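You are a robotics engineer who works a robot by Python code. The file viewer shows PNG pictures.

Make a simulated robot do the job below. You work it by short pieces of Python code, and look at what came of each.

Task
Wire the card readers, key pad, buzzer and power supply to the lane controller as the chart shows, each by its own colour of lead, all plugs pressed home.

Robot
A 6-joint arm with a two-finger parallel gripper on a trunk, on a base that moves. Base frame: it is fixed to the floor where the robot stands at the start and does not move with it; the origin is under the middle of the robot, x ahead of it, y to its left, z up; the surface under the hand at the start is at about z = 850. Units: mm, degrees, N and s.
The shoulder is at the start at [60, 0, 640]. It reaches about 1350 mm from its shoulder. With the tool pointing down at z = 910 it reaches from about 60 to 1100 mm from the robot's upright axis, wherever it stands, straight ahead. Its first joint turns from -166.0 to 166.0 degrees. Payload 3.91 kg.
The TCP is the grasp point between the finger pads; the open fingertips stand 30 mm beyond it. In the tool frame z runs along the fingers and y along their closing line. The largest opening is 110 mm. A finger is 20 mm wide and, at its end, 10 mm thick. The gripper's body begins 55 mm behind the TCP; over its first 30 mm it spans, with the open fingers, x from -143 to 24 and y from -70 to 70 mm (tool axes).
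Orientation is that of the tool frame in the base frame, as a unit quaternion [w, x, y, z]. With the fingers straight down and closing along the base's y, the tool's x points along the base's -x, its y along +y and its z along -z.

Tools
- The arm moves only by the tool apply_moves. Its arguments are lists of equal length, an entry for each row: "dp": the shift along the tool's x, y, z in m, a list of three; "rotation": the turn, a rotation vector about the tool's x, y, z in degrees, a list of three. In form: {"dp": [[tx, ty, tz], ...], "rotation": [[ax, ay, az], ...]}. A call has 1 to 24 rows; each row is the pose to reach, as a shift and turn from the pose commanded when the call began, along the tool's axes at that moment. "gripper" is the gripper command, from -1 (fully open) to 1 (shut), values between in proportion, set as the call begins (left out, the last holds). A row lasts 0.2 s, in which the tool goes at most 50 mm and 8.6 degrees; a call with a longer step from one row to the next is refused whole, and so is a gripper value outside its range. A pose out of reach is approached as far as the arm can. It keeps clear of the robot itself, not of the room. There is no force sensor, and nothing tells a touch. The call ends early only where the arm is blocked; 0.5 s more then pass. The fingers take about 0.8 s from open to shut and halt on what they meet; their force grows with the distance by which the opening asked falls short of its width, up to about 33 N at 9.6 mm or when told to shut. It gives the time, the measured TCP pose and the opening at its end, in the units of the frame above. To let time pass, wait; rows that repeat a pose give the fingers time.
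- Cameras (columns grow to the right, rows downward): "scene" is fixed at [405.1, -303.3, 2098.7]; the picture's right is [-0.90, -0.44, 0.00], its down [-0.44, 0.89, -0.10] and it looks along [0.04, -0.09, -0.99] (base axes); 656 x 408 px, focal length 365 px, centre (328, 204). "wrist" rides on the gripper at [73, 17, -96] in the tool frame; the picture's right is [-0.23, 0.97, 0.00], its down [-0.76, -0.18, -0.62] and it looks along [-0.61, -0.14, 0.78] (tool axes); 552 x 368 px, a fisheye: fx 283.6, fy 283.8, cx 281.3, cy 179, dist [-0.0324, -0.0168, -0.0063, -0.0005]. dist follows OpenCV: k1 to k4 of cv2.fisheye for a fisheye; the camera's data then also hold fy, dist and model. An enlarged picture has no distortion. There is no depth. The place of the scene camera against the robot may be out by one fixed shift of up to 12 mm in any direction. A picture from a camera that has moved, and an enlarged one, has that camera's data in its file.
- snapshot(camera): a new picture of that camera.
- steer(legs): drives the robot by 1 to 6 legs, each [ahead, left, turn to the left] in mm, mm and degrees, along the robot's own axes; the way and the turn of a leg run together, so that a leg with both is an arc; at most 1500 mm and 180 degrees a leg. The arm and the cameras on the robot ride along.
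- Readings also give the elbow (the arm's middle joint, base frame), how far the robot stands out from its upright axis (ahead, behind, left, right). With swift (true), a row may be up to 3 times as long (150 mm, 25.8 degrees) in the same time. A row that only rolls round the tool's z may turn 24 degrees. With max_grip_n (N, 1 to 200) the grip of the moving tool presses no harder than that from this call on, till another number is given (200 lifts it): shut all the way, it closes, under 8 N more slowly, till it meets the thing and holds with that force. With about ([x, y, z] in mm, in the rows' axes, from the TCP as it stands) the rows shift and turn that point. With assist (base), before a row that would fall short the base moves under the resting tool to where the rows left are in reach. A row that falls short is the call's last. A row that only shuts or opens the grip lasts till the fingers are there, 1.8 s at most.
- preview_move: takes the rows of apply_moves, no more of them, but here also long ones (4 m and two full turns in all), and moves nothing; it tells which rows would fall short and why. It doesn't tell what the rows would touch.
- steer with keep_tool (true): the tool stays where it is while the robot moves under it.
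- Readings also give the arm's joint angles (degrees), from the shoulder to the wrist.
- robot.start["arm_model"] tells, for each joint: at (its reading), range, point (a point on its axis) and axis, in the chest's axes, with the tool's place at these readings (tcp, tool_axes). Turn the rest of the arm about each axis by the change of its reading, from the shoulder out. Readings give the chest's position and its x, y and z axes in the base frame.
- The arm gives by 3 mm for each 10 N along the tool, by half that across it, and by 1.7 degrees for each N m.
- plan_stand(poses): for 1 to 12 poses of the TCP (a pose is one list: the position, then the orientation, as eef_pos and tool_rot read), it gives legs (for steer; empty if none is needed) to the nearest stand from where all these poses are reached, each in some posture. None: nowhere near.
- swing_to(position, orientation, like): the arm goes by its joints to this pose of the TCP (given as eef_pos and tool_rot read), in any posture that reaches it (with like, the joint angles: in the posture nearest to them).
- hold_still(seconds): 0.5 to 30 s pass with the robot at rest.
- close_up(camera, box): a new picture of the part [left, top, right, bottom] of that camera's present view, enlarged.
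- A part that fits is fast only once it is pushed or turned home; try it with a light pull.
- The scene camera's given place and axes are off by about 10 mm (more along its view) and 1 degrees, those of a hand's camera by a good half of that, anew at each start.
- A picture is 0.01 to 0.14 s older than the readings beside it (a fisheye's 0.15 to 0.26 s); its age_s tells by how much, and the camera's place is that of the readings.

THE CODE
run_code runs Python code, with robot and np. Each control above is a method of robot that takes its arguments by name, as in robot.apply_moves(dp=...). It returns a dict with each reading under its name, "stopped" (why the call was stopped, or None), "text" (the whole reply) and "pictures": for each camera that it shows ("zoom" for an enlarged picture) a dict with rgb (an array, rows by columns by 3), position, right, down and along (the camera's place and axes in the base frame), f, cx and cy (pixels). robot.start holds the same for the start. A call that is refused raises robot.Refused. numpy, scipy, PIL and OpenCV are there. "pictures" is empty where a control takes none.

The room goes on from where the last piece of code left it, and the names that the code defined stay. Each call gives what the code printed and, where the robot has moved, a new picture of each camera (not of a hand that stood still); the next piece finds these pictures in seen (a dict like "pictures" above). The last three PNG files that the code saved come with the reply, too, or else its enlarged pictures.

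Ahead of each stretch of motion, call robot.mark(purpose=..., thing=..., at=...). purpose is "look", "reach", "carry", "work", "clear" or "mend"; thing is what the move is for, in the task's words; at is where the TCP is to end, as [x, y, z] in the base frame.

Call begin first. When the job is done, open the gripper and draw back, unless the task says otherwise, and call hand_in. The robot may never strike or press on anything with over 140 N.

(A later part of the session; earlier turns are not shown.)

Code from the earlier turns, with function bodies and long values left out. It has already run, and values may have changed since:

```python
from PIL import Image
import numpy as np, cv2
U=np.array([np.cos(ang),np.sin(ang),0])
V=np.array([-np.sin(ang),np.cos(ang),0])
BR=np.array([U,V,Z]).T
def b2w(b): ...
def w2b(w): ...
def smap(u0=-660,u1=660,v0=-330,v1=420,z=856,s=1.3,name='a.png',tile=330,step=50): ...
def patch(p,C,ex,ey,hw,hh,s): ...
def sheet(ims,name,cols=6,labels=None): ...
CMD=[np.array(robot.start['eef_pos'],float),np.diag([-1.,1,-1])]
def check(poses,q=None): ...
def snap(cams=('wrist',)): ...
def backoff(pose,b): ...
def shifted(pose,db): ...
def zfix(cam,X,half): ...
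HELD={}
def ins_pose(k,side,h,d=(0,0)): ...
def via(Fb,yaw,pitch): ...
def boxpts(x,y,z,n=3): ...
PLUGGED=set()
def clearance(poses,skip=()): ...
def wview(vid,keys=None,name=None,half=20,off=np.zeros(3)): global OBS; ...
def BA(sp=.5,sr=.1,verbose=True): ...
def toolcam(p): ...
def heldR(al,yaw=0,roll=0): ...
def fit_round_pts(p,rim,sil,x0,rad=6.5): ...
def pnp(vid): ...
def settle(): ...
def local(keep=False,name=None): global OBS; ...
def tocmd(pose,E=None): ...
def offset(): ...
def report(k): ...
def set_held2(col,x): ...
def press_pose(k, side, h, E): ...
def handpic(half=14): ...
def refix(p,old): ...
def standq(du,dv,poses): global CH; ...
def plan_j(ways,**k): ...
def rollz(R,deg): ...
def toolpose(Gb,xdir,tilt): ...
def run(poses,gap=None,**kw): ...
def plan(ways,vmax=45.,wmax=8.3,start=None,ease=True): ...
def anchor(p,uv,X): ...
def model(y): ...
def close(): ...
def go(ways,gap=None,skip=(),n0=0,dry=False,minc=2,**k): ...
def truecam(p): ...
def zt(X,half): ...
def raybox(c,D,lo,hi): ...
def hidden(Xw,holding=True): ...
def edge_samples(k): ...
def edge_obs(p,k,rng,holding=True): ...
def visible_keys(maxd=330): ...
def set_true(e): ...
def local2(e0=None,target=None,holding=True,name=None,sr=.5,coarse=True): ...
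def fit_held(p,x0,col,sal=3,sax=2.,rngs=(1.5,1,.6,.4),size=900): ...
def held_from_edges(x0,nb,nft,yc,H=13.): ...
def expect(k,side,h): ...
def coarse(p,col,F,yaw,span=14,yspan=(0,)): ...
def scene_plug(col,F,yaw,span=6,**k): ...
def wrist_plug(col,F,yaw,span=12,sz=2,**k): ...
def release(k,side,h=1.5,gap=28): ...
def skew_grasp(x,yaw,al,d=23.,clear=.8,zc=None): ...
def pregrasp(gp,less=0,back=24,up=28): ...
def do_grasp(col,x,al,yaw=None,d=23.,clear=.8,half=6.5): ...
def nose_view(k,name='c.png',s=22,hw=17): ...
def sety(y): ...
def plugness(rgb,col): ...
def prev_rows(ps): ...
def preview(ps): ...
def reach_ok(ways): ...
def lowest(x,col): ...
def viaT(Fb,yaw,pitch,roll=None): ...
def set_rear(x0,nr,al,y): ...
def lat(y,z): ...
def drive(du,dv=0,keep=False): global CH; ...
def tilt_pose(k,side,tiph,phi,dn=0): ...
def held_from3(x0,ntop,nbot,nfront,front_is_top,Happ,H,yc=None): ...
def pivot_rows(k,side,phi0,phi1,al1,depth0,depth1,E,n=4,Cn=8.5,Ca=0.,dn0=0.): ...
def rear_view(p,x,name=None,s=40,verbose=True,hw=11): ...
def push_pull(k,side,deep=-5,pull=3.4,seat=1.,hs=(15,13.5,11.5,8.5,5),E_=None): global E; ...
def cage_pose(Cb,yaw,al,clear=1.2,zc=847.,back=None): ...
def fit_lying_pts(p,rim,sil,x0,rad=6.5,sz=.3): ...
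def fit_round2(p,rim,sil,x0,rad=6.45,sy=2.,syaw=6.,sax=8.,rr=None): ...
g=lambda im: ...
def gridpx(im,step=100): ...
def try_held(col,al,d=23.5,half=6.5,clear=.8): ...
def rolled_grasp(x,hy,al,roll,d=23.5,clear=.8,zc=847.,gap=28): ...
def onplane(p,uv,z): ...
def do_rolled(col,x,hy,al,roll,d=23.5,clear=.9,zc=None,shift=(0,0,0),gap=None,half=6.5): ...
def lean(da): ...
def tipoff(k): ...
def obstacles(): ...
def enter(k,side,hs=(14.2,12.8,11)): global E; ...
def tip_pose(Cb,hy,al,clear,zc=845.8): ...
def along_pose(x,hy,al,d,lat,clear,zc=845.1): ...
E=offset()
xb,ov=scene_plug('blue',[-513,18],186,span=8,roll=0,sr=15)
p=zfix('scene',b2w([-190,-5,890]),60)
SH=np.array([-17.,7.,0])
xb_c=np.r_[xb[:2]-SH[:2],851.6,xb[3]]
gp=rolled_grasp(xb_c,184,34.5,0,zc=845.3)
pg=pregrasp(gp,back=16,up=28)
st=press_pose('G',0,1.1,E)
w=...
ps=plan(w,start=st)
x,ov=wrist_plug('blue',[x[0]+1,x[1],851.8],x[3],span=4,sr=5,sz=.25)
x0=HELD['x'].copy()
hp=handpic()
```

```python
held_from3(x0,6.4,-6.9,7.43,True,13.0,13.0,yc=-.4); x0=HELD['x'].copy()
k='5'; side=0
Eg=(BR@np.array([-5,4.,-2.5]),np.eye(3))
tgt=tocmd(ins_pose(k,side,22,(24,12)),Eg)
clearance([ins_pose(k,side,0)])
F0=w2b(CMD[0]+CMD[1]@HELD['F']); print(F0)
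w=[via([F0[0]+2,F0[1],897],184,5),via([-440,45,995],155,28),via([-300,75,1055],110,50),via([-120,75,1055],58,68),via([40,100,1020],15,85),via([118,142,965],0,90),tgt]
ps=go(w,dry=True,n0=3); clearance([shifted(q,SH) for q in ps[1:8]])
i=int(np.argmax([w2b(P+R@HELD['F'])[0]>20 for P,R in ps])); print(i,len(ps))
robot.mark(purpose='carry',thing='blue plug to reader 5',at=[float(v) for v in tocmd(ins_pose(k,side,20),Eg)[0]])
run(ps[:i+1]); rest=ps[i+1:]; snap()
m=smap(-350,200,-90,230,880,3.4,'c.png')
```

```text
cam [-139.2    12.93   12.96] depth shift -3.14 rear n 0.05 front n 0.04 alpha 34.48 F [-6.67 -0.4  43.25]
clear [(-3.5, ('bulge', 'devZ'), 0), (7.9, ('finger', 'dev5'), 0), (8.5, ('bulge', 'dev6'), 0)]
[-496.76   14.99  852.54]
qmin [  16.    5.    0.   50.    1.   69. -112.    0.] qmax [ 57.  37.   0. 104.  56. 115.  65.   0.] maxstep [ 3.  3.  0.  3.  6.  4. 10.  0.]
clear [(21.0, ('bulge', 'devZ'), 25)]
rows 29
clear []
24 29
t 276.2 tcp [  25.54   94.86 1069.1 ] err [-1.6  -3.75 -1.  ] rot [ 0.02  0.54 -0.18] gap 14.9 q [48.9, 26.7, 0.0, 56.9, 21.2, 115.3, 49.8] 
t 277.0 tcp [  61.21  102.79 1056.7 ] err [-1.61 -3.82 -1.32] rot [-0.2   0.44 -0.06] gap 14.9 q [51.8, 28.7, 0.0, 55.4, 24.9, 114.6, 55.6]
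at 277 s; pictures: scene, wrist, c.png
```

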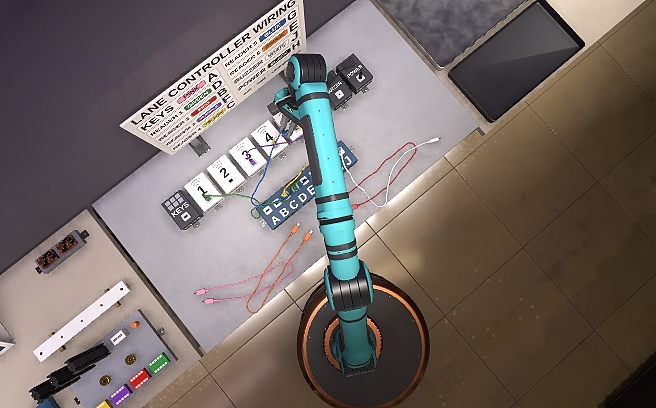

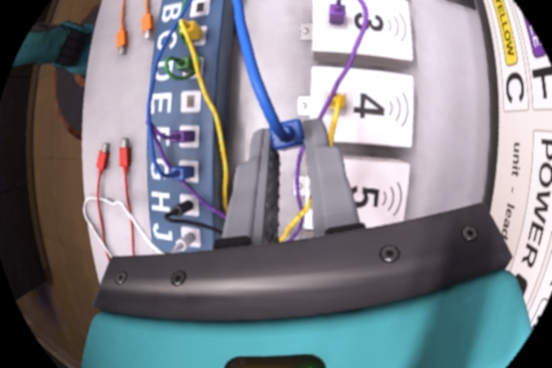

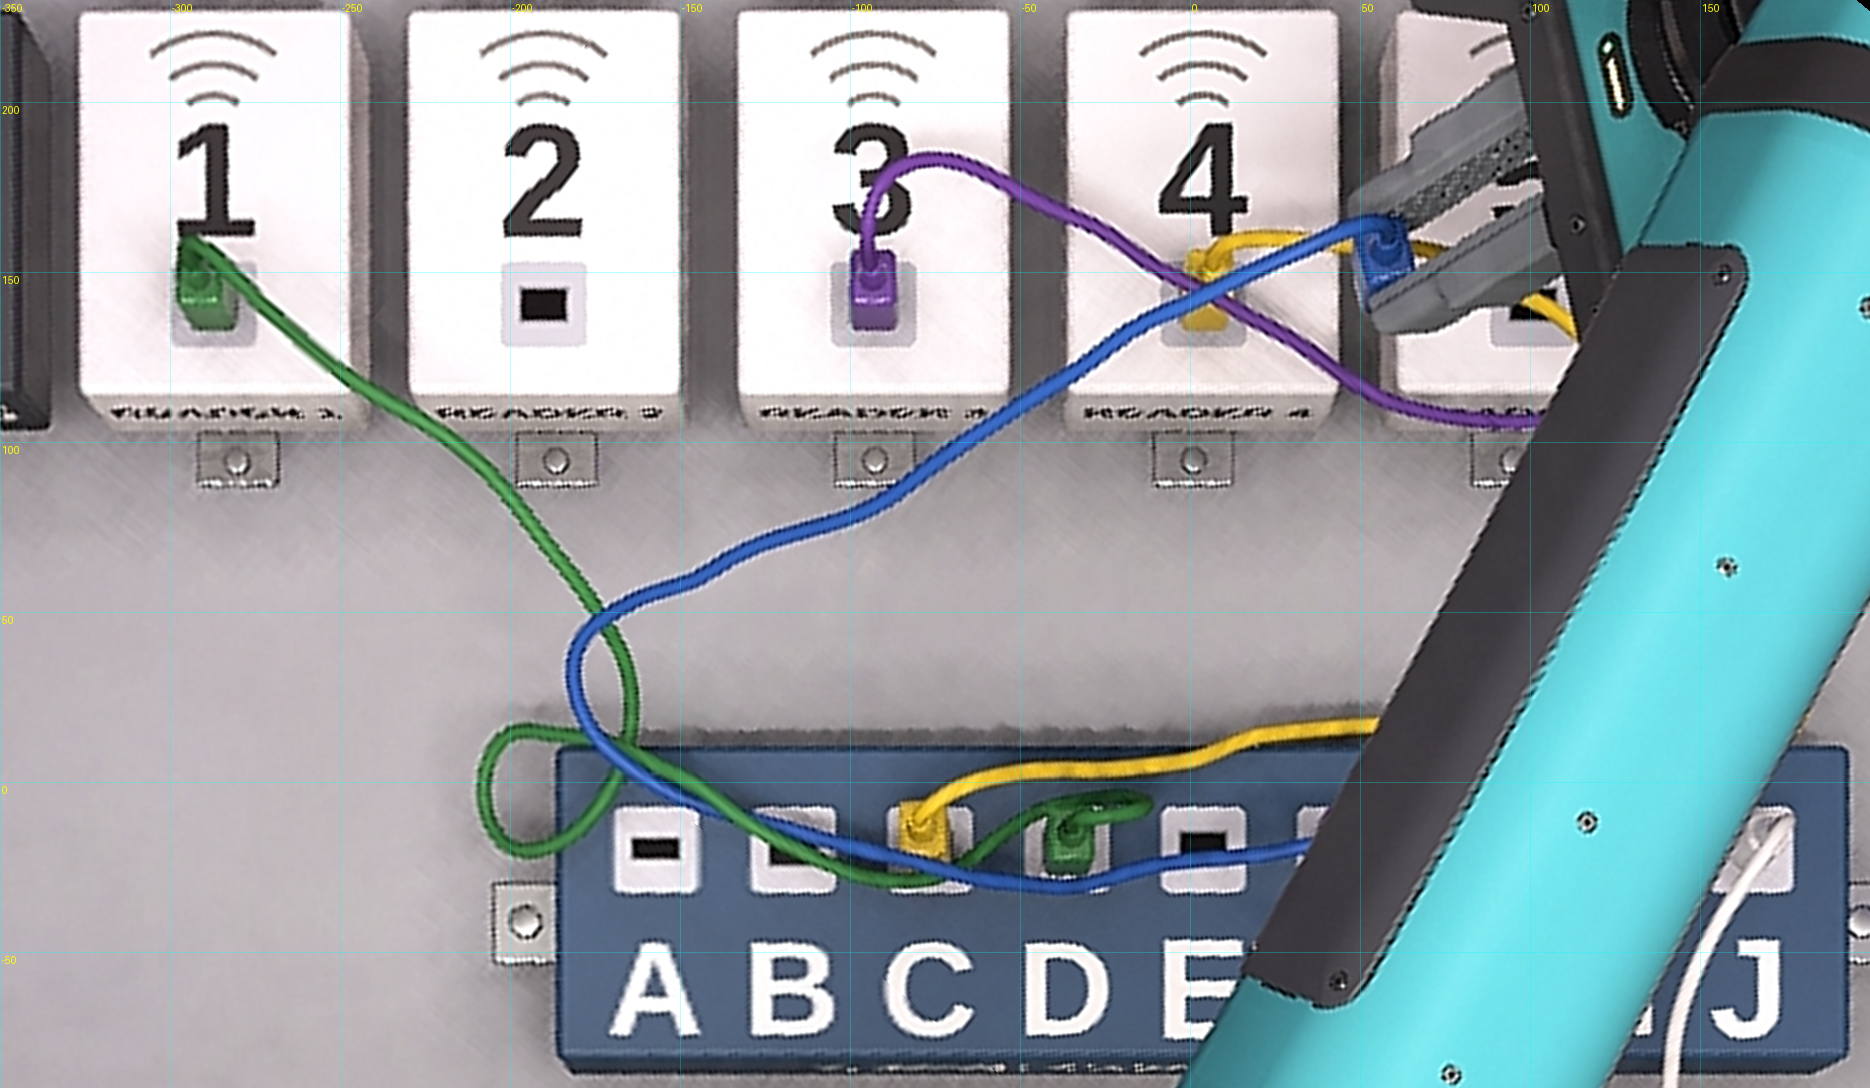

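```python
lean(2.0)
tgt=tocmd(ins_pose(k,side,24,(22,12)),Eg)
w=[via([112,140,972],2,89),tgt]
ps=plan(w); Q=check(ps); assert preview(ps); clearance(ps)
run(ps); settle()
local2(np.r_[Eg[0],0,0,0],target=k,name='a.png'); report(k)
hp=handpic(); im=rear_view(hp,x0,'b.png',s=36)
m=smap(-350,200,-90,230,880,3.4,'c.png')
```

```text
qmin [ 53.  31.   0.  50.  25. 106.  58.   0.] qmax [ 56.  36.   0.  55.  28. 114.  63.   0.] maxstep [2. 3. 0. 3. 1. 3. 4. 0.]
clear []
t 278.6 tcp [140.31 142.71 953.3 ] err [-3.51 -3.92 -1.56] rot [-0.29  0.22 -0.1 ] gap 14.9 q [56.2, 34.8, 0.0, 56.7, 28.2, 105.4, 61.3] 
t 279.1 tcp [140.4  142.75 953.2 ] err [-3.42 -3.88 -1.66] rot [-0.29  0.22 -0.1 ] gap 14.9 q [56.2, 34.9, 0.0, 56.7, 28.1, 105.4, 61.3] 
true-cmd [-3.51  5.19 -2.65] rot [-0.22  0.31 -0.18] holes ['E'] edges {'D': (17, 0.09), 'E': (46, 0.07), 'F': (20, 0.07), 'G': (18, 0.09), 'H': (11, 0.07), 'J': (23, 0.03), '4': (18, 0.15), '5': (26, 0.06)} sd [0.07 0.06 0.17]
F-sock [23.39 13.13 23.87] tip-sock [23.31 13.07 10.37] tilt [-0.31 -0.22] n -0.2
n edges at y -5.5 -3 : 7.24(9) 6.38(10) 5.88(3) 4.57(4)
n edges at y 3 5.2 : 7.51(6) 6.21(10) -5.29(2) -6.85(19)
y edges at n -5 -3 : -10.32(4) -8.15(6) -6.90(10) 7.93(5) 8.32(25) 8.65(26) 8.96(4)
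y edges at n 2 5 : -9.49(5) -8.57(3) -7.38(7) -6.71(7) -6.40(2) 7.57(4) 8.04(7)
at 279 s; pictures: scene, wrist, a.png, b.png, c.png
```

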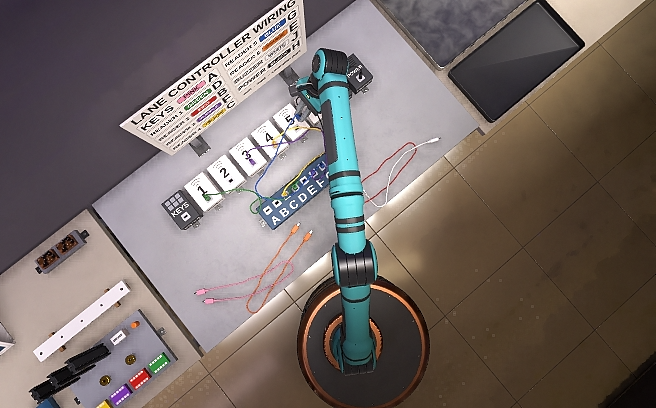

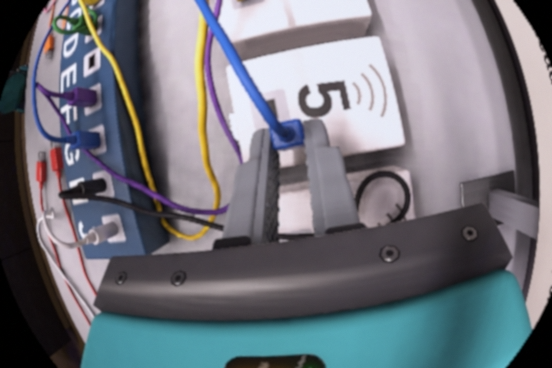

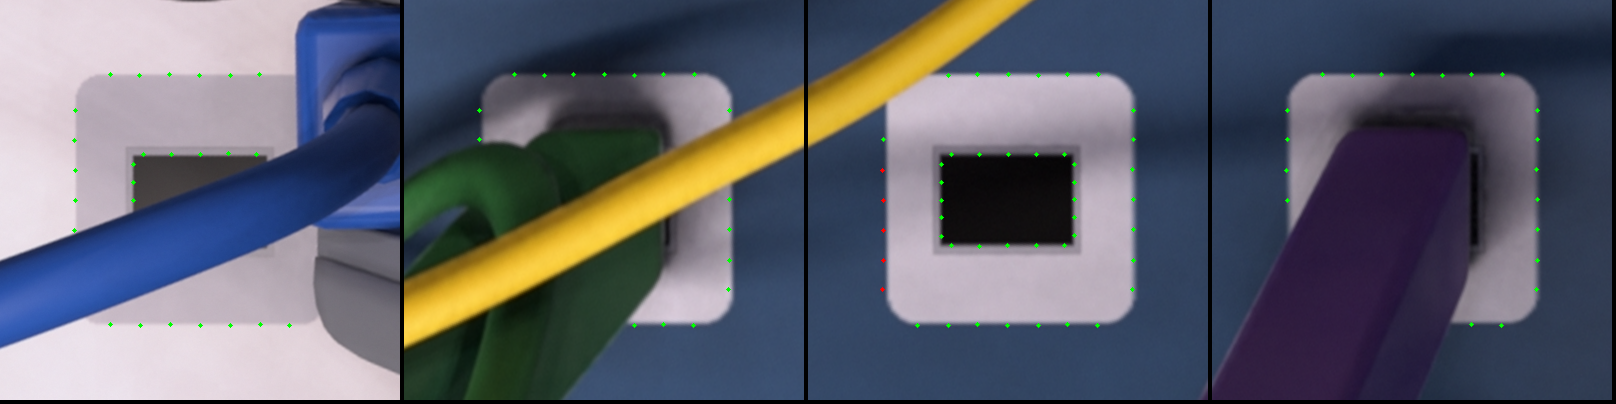

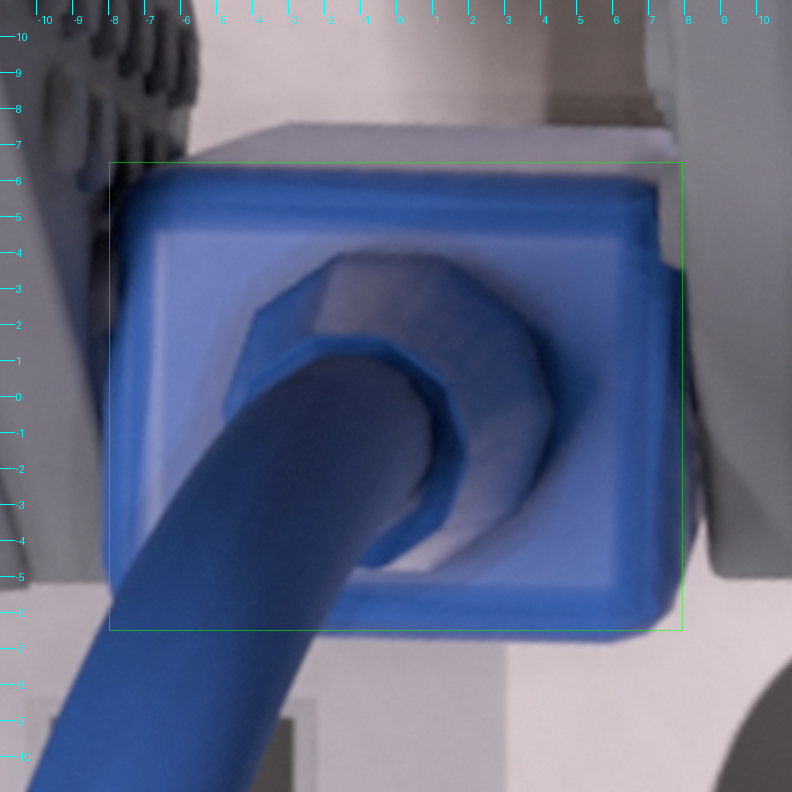

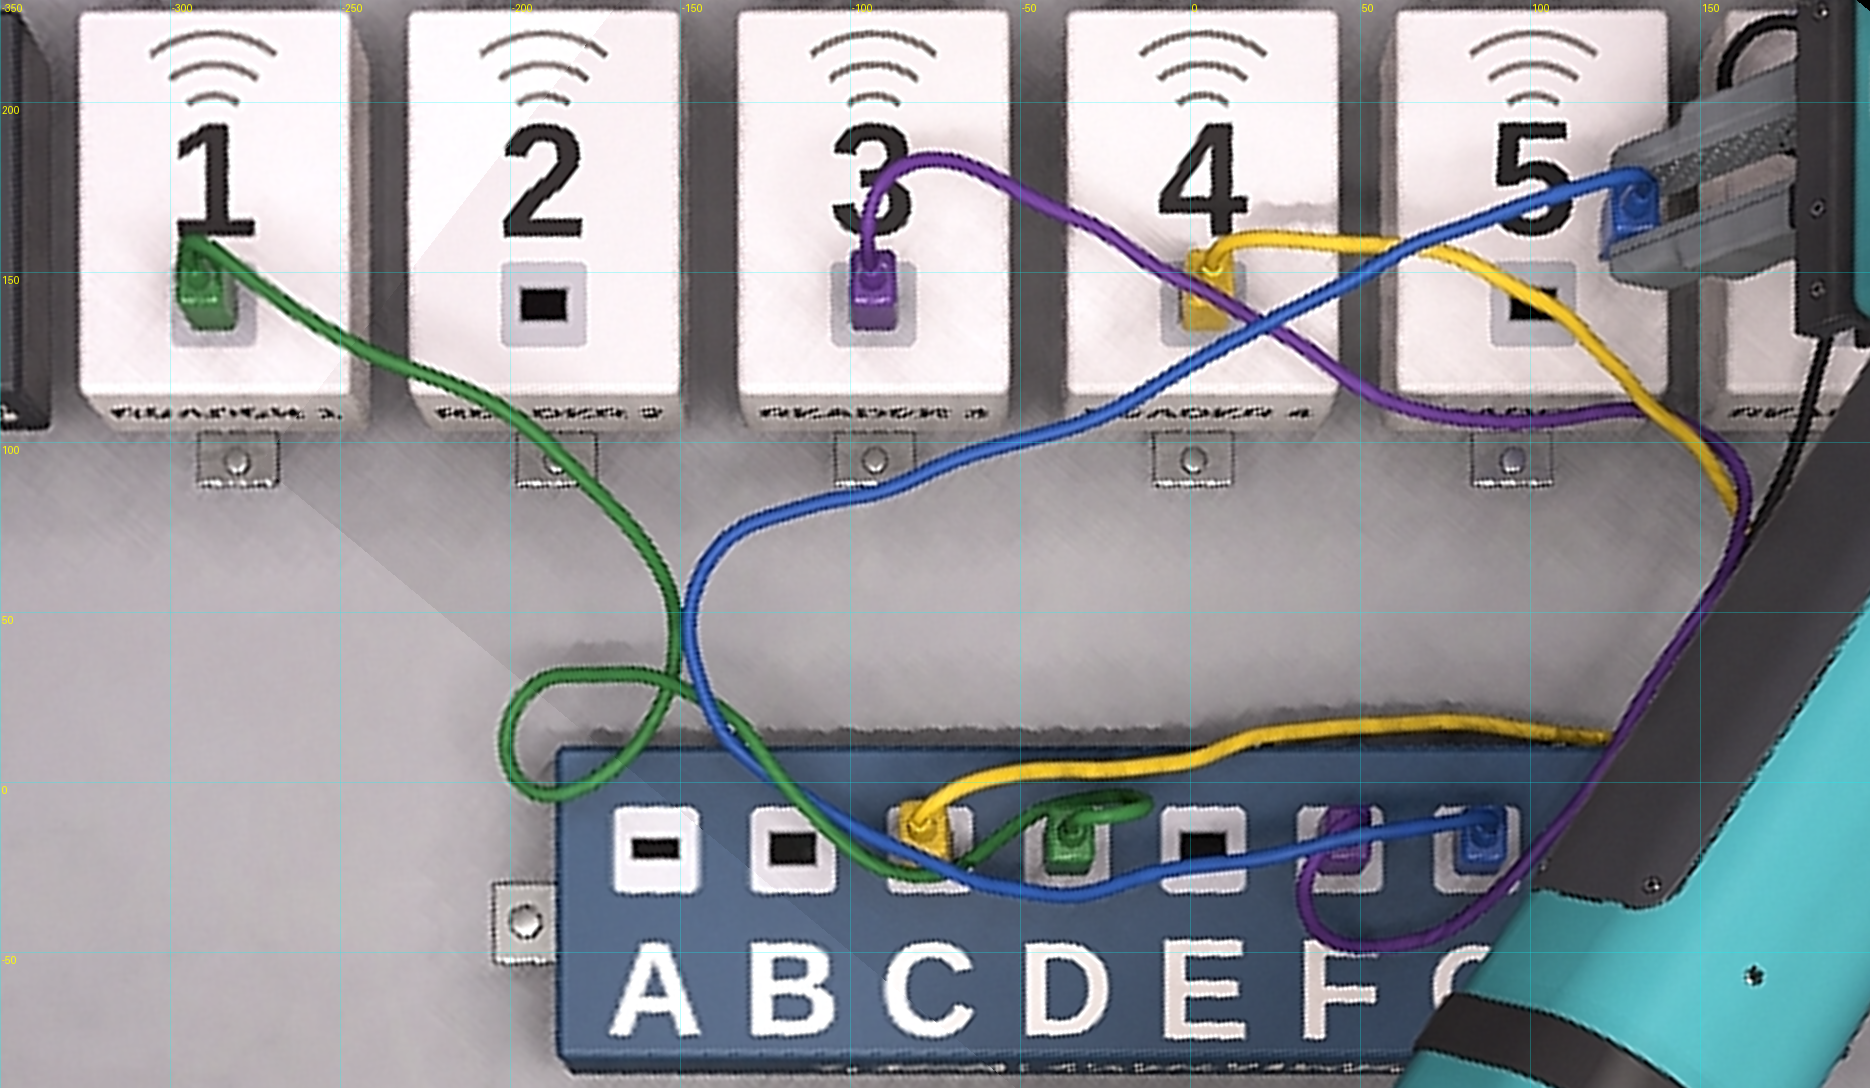

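```python
held_from_edges(x0,-6.78,7.55,-.05); sety(-.4); lean(2.2); E=offset()
clearance([ins_pose(k,side,1)])
robot.mark(purpose='work',thing='press blue plug into reader 5',at=[float(v) for v in tocmd(ins_pose(k,side,0),E)[0]])
ps=plan([tocmd(ins_pose(k,side,18,(4,2)),E),tocmd(ins_pose(k,side,16),E)],vmax=10); assert preview(ps)
run(ps); settle()
local2(target=k); report(k); nose_view(k)
```

```text
rear n -0.28 front n 0.05 alpha 35.22 F [-6.73 -0.45 43.21]
clear [(2.0, ('bulge', 'devZ'), 0), (9.2, ('finger', 'dev5'), 0), (12.9, ('bulge', 'dev6'), 0)]
t 280.2 tcp [118.44 129.88 947.2 ] err [-2.05 -3.53  0.28] rot [-0.34  0.44 -0.26] gap 14.9 q [55.5, 31.9, 0.0, 62.4, 28.5, 102.6, 60.5] 
t 280.7 tcp [118.44 129.88 947.2 ] err [-2.05 -3.53  0.28] rot [-0.34  0.44 -0.26] gap 14.9 q [55.5, 31.9, 0.0, 62.4, 28.5, 102.6, 60.5] 
true-cmd [-4.59  5.64 -2.36] rot [-0.36  0.4  -0.27] holes ['E'] edges {'C': (14, 0.11), 'D': (17, 0.06), 'E': (45, 0.09), 'F': (21, 0.07), 'G': (18, 0.08), 'H': (18, 0.05), 'J': (7, 0.04), '4': (22, 0.11), '5': (3, 0.05)} sd [0.11 0.06 0.15]
F-sock [-1.11  0.41 16.3 ] tip-sock [-1.13  0.38  2.8 ] tilt [-0.09 -0.14] n -0.1
at 281 s; pictures: scene, wrist, c.png
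```

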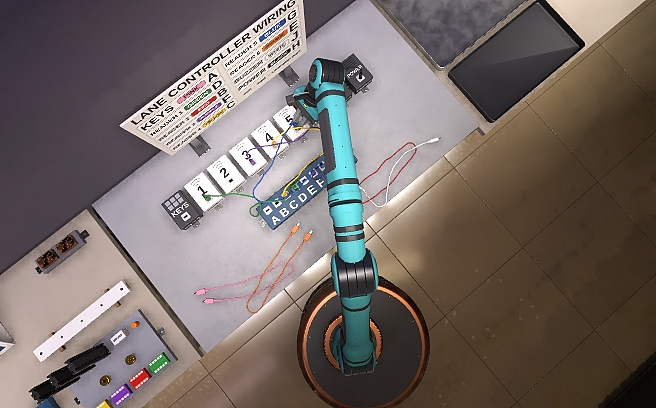

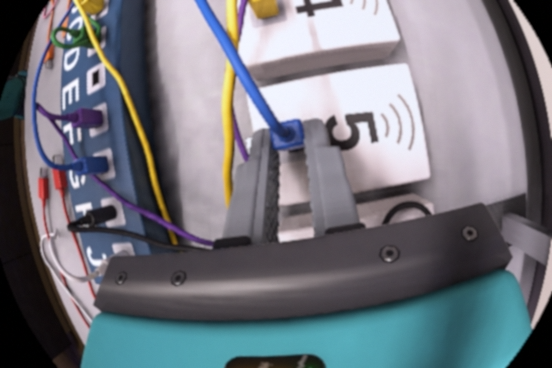

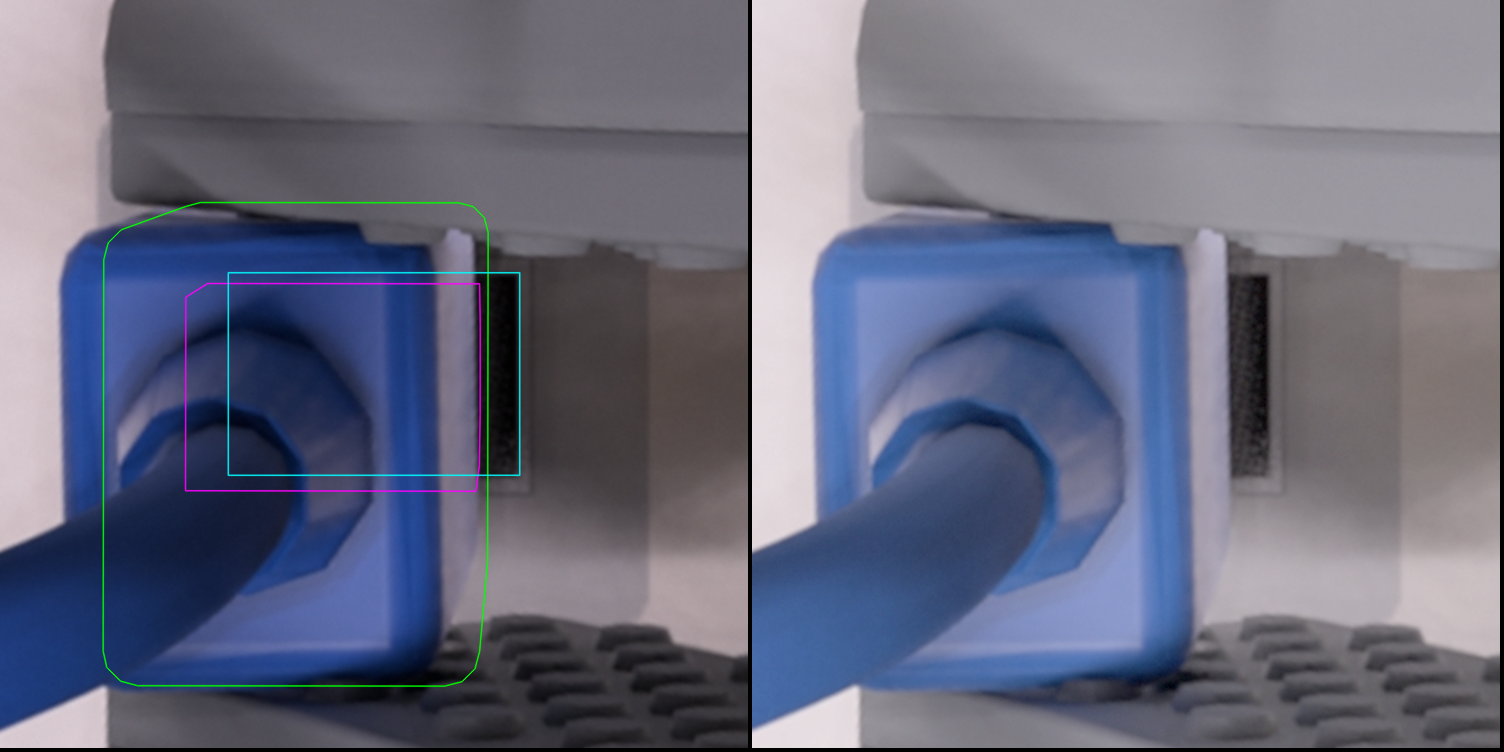

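```python
dz=enter(k,side,hs=(15.2,14.2,12.8,11)); nose_view(k)
if dz<.9 and np.hypot(*tipoff(k)[:2])<.9:
    h=push_pull(k,side,deep=-5,pull=3.7,hs=(8.5,5),E_=E)
    hp=handpic(); im=rear_view(hp,x0,'b.png',s=24)
```

```text
t 281.8 tcp [119.34 129.08 942.2 ] err [-2.19 -3.84  0.55] rot [-0.48  0.53 -0.35] gap 14.9 q [55.6, 31.9, 0.0, 62.8, 28.4, 102.2, 60.2] 
t 282.3 tcp [119.12 129.09 942.1 ] err [-2.42 -3.83  0.45] rot [-0.48  0.53 -0.35] gap 14.9 q [55.6, 31.9, 0.0, 62.9, 28.4, 102.2, 60.2] 
true-cmd [-4.35  5.4  -1.72] rot [-0.37  0.49 -0.4 ] holes ['E'] edges {'C': (14, 0.11), 'D': (17, 0.12), 'E': (45, 0.06), 'F': (21, 0.08), 'G': (18, 0.06), 'H': (16, 0.08), 'J': (7, 0.04), '4': (21, 0.18), '5': (3, 0.03)} sd [0.1  0.05 0.16]
F-sock [ 0.21 -0.24 11.65] tip-sock [ 0.19 -0.24 -1.85] tilt [-0.09 -0.01] n -0.1
held back by 0.17
t 284.3 tcp [119.54 128.4  931.5 ] err [-2.   -4.52 -2.85] rot [-0.56  0.62 -0.26] gap 14.9 q [55.6, 32.0, 0.0, 63.8, 28.4, 101.5, 59.8] 
t 284.8 tcp [119.35 128.31 931.7 ] err [-2.18 -4.6  -2.65] rot [-0.41  0.39 -0.2 ] gap 14.9 q [55.5, 31.9, 0.0, 63.9, 28.2, 101.3, 59.7] 
true-cmd [-4.4  5.6 -4.8] rot [-0.52  0.42 -0.29] holes ['E'] edges {'C': (14, 0.12), 'D': (16, 0.08), 'E': (45, 0.09), 'F': (21, 0.06), 'G': (18, 0.06), 'H': (18, 0.06), '4': (20, 0.12), '5': (5, 0.05)} sd [0.1  0.05 0.15]
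F-sock [ 0.18 -0.09  1.26] tip-sock [  0.18  -0.13 -12.24] tilt [-0.03 -0.15] n -0.0
seat height 1.26, pull stretch 2.44 mm
n edges at y -5.5 -3 : 8.06(4) 7.27(15) 6.35(14) 5.85(3) 4.56(5) -10.65(20)
n edges at y 3 5.2 : 8.52(4) 8.27(5) 7.85(14) 7.52(23) 6.90(4) 6.19(14) -5.27(3) -6.81(15) -8.02(7)
y edges at n -5 -3 : -10.69(4) -10.31(4) -8.10(9) -7.56(2) 6.15(4) 7.23(4) 7.90(7) 8.15(3) 8.35(9) 8.60(10) 9.19(2)
y edges at n 2 5 : -9.56(4) -8.56(7) -7.77(3) -7.15(6) -6.73(9) 7.44(3) 7.98(7)
at 285 s; pictures: scene, wrist, c.png, b.png
```

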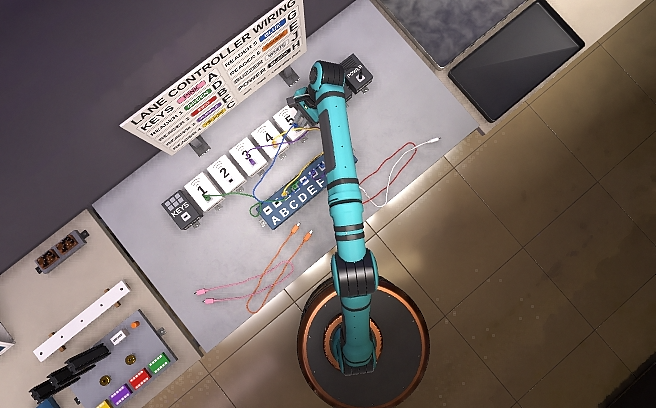

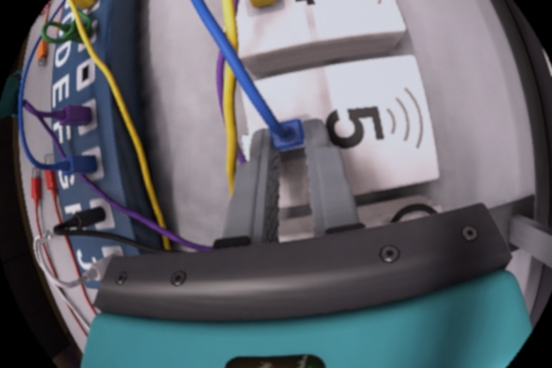

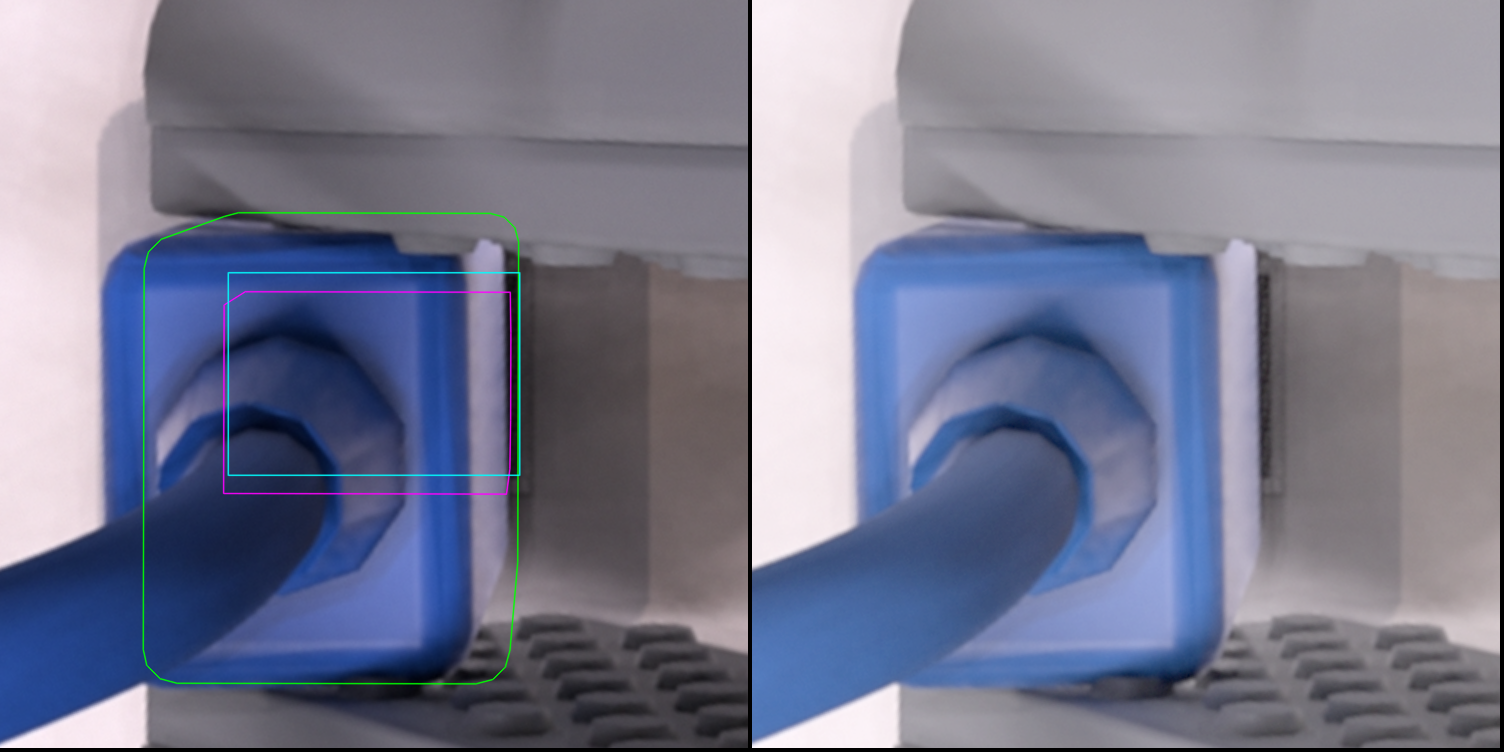

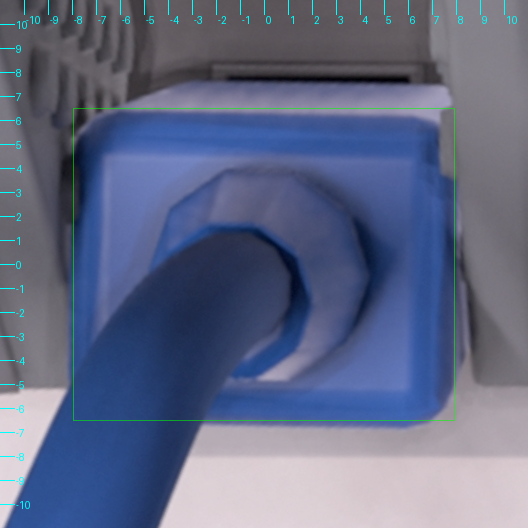

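```python
PLUGGED.add('5')
ovs=[]; PL_={}
for nm,col,F,yw in (('PU','pink',(-520,-82),155),('PL','pink',(-516,-123),151),('OU','orange',(-113,-122),13),('OL','orange',(-97,-171),13)):
    PL_[nm],ov=scene_plug(col,F,yw,sr=3); ovs+=ov
xx,ov=scene_plug('pink',PL_['PU'][:2],PL_['PU'][3],sr=1,free=True)
sheet(ovs,'a.png',4)
```

```text
coarse 0.8 [-520.   -82.   852.5] 155
pink [-518.66  -83.2   852.5   155.18   -0.05    3.58   28.     15.9    13.  ] [82] 67 0.09 sd [0.1  0.09 0.05 0.32 0.5  0.44]
coarse 0.86 [-514.  -123.   852.5] 146
pink [-513.99 -122.87  852.5   145.1    -0.09   -0.91   28.     15.9    13.  ] [82] 69 0.07 sd [0.12 0.13 0.05 0.31 0.49 1.32]
coarse 0.76 [-113.  -124.   852.5] 8
orange [-112.69 -122.84  852.5    14.32    0.27    1.5    28.     15.9    13.  ] [81] 74 0.04 sd [0.07 0.08 0.05 0.28 0.43 0.45]
coarse 0.8 [ -97.  -171.   852.5] 13
orange [ -96.12 -170.99  852.5    13.94    0.13    0.98   28.     15.9    13.  ] [80] 78 0.04 sd [0.07 0.08 0.05 0.27 0.44 0.42]
coarse 0.81 [-518.66  -83.2   852.5 ] 155.17773973379994
pink [-518.48  -83.18  852.5   154.83    0.03   -0.1    27.84   15.21   13.03] [82] 75 0.07 sd [0.29 0.14 0.05 0.31 0.5  0.76]
at 285 s; pictures: a.png
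```

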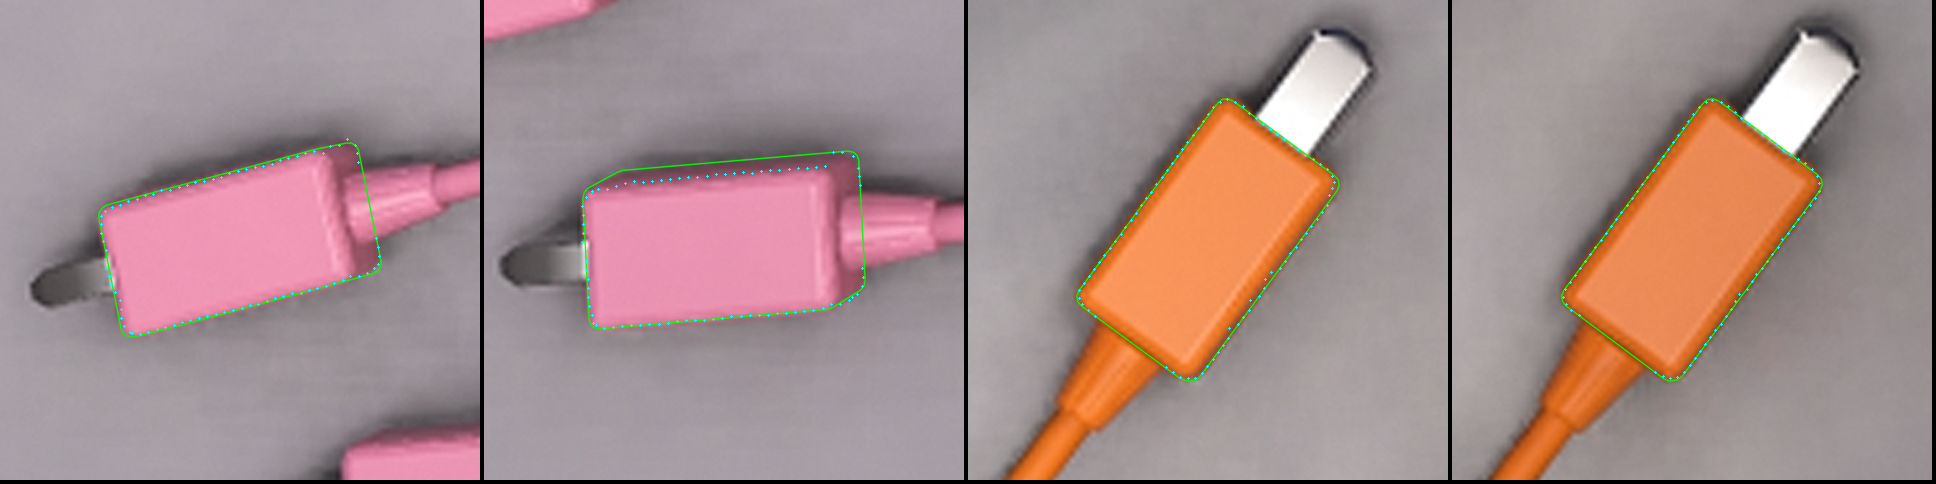

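```python
SH=np.array([-17.,5.,0]); xc=np.r_[PL_['PU'][:2]-SH[:2],851.8,155.]
gp=rolled_grasp(xc,155,44,0,d=22,zc=845.4); pg=pregrasp(gp,back=16,up=28)
st=press_pose('5',0,1.3,E)
w=[backoff(st,60),toolpose([70,110,1040],200,-22),toolpose([-190,10,1045],265,5),toolpose([-400,-85,965],320,34),pg]
ps=plan(w,start=st); check(ps); clearance([shifted(q,SH) for q in ps[4:]]); assert preview(ps); print(len(ps))
release('5',0,1.3,gap=26)
robot.mark(purpose='reach',thing='pink lead, first end (to unwind it from the orange lead)',at=[float(v) for v in gp[0]])
go(w,n0=2); settle()
x,ov=wrist_plug('pink',xc[:3],xc[3],span=10,sr=3,sz=.5); sheet(ov,'a.png')
m=smap(-350,450,-90,230,880,2.4,'c.png')
```

```text
qmin [ 15. -11.   0.  49.  -0.  49. -86.   0.] qmax [ 57.  35.   0. 123.  52. 114.  62.   0.] maxstep [ 3.  3.  0.  7. 11.  5. 13.  0.]
clear []
24
t 285.7 tcp [119.84 128.2  931.2 ] err [-1.7  -4.71 -0.75] rot [-0.21  0.69 -0.2 ] gap 26.0 q [55.7, 32.0, 0.0, 63.9, 28.6, 101.3, 59.4] 
qmin [ 15. -11.   0.  49.  -0.  49. -86.   0.] qmax [ 57.  35.   0. 123.  52. 114.  62.   0.] maxstep [ 3.  3.  0.  7. 11.  5. 13.  0.]
clear []
rows 24
t 291.2 tcp [-456.32 -112.65  907.4 ] err [-2.36 -2.21  5.17] rot [-0.19 -0.01 -0.18] gap 26.0 q [14.4, -8.9, 0.0, 123.1, 52.0, 48.9, -85.0] 
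t 291.7 tcp [-456.31 -112.42  907.5 ] err [-2.35 -1.98  5.27] rot [-0.21  0.1  -0.43] gap 26.0 q [14.5, -8.8, 0.0, 123.0, 52.0, 49.0, -85.0] 
coarse 0.86 [-497.66  -88.2   851.8 ] 155.0
pink [-500.59  -86.85  850.7   155.54    0.46    0.11   28.     15.9    13.  ] [83] 79 0.06 sd [0.69 0.36 0.27 0.3  0.35 0.59]
at 292 s; pictures: scene, wrist, a.png, c.png
```

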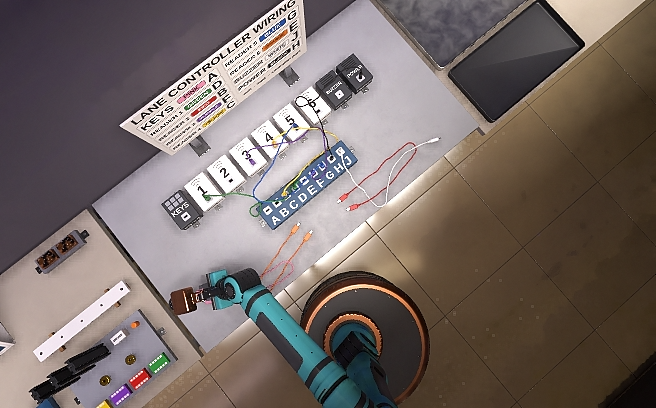

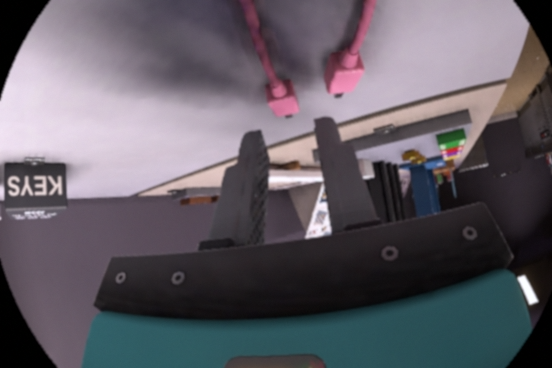

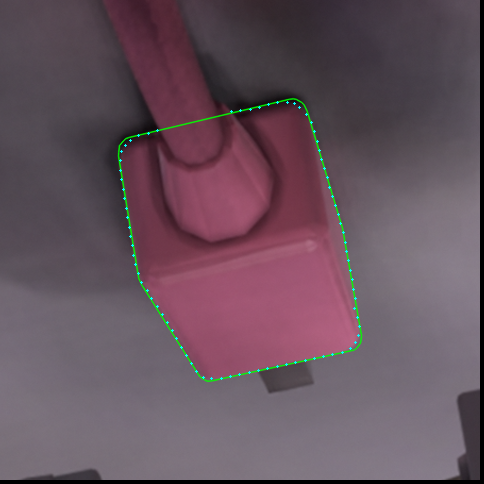

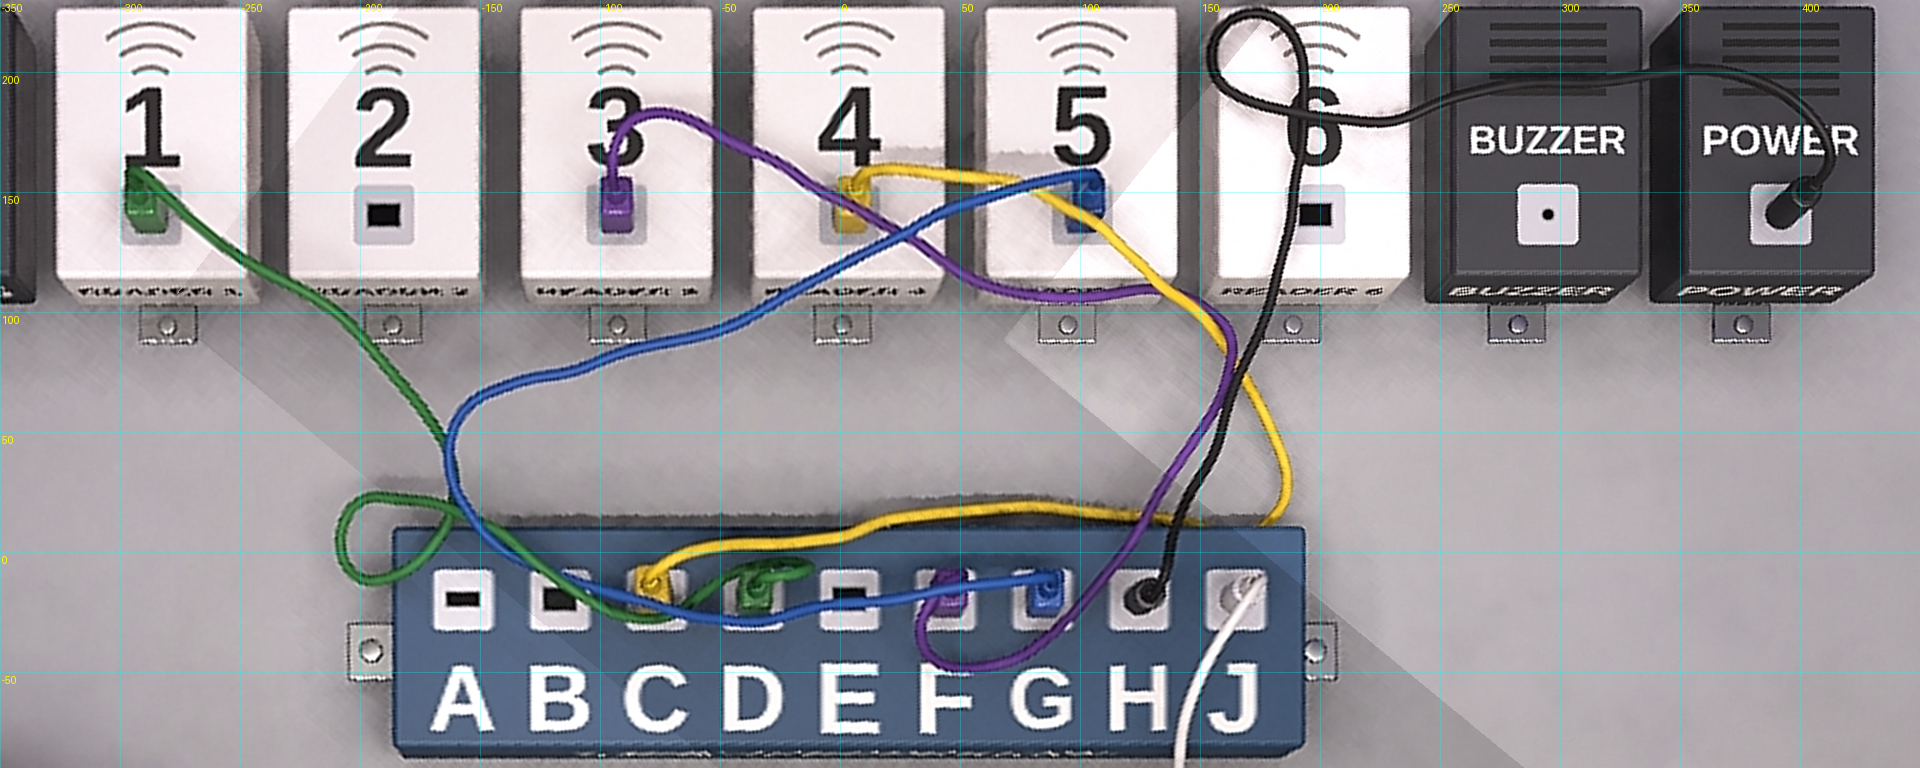

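```python
snap()
smap(-640,60,-300,280,850,2.5,'m1.png')
print(w2b(CMD[0]), HELD)
```

```text
[-453.96 -110.44  902.23] {'col': 'blue', 'F': array([-7.08, -0.4 , 42.97]), 'R': array([[-0.54,  0.  , -0.84],
       [ 0.  ,  1.  ,  0.  ],
       [ 0.84,  0.  , -0.54]]), 'x': array([-7.08, -0.4 , 42.97, 33.02,  0.  ,  0.  ])}
at 292 s; pictures: m1.png
```

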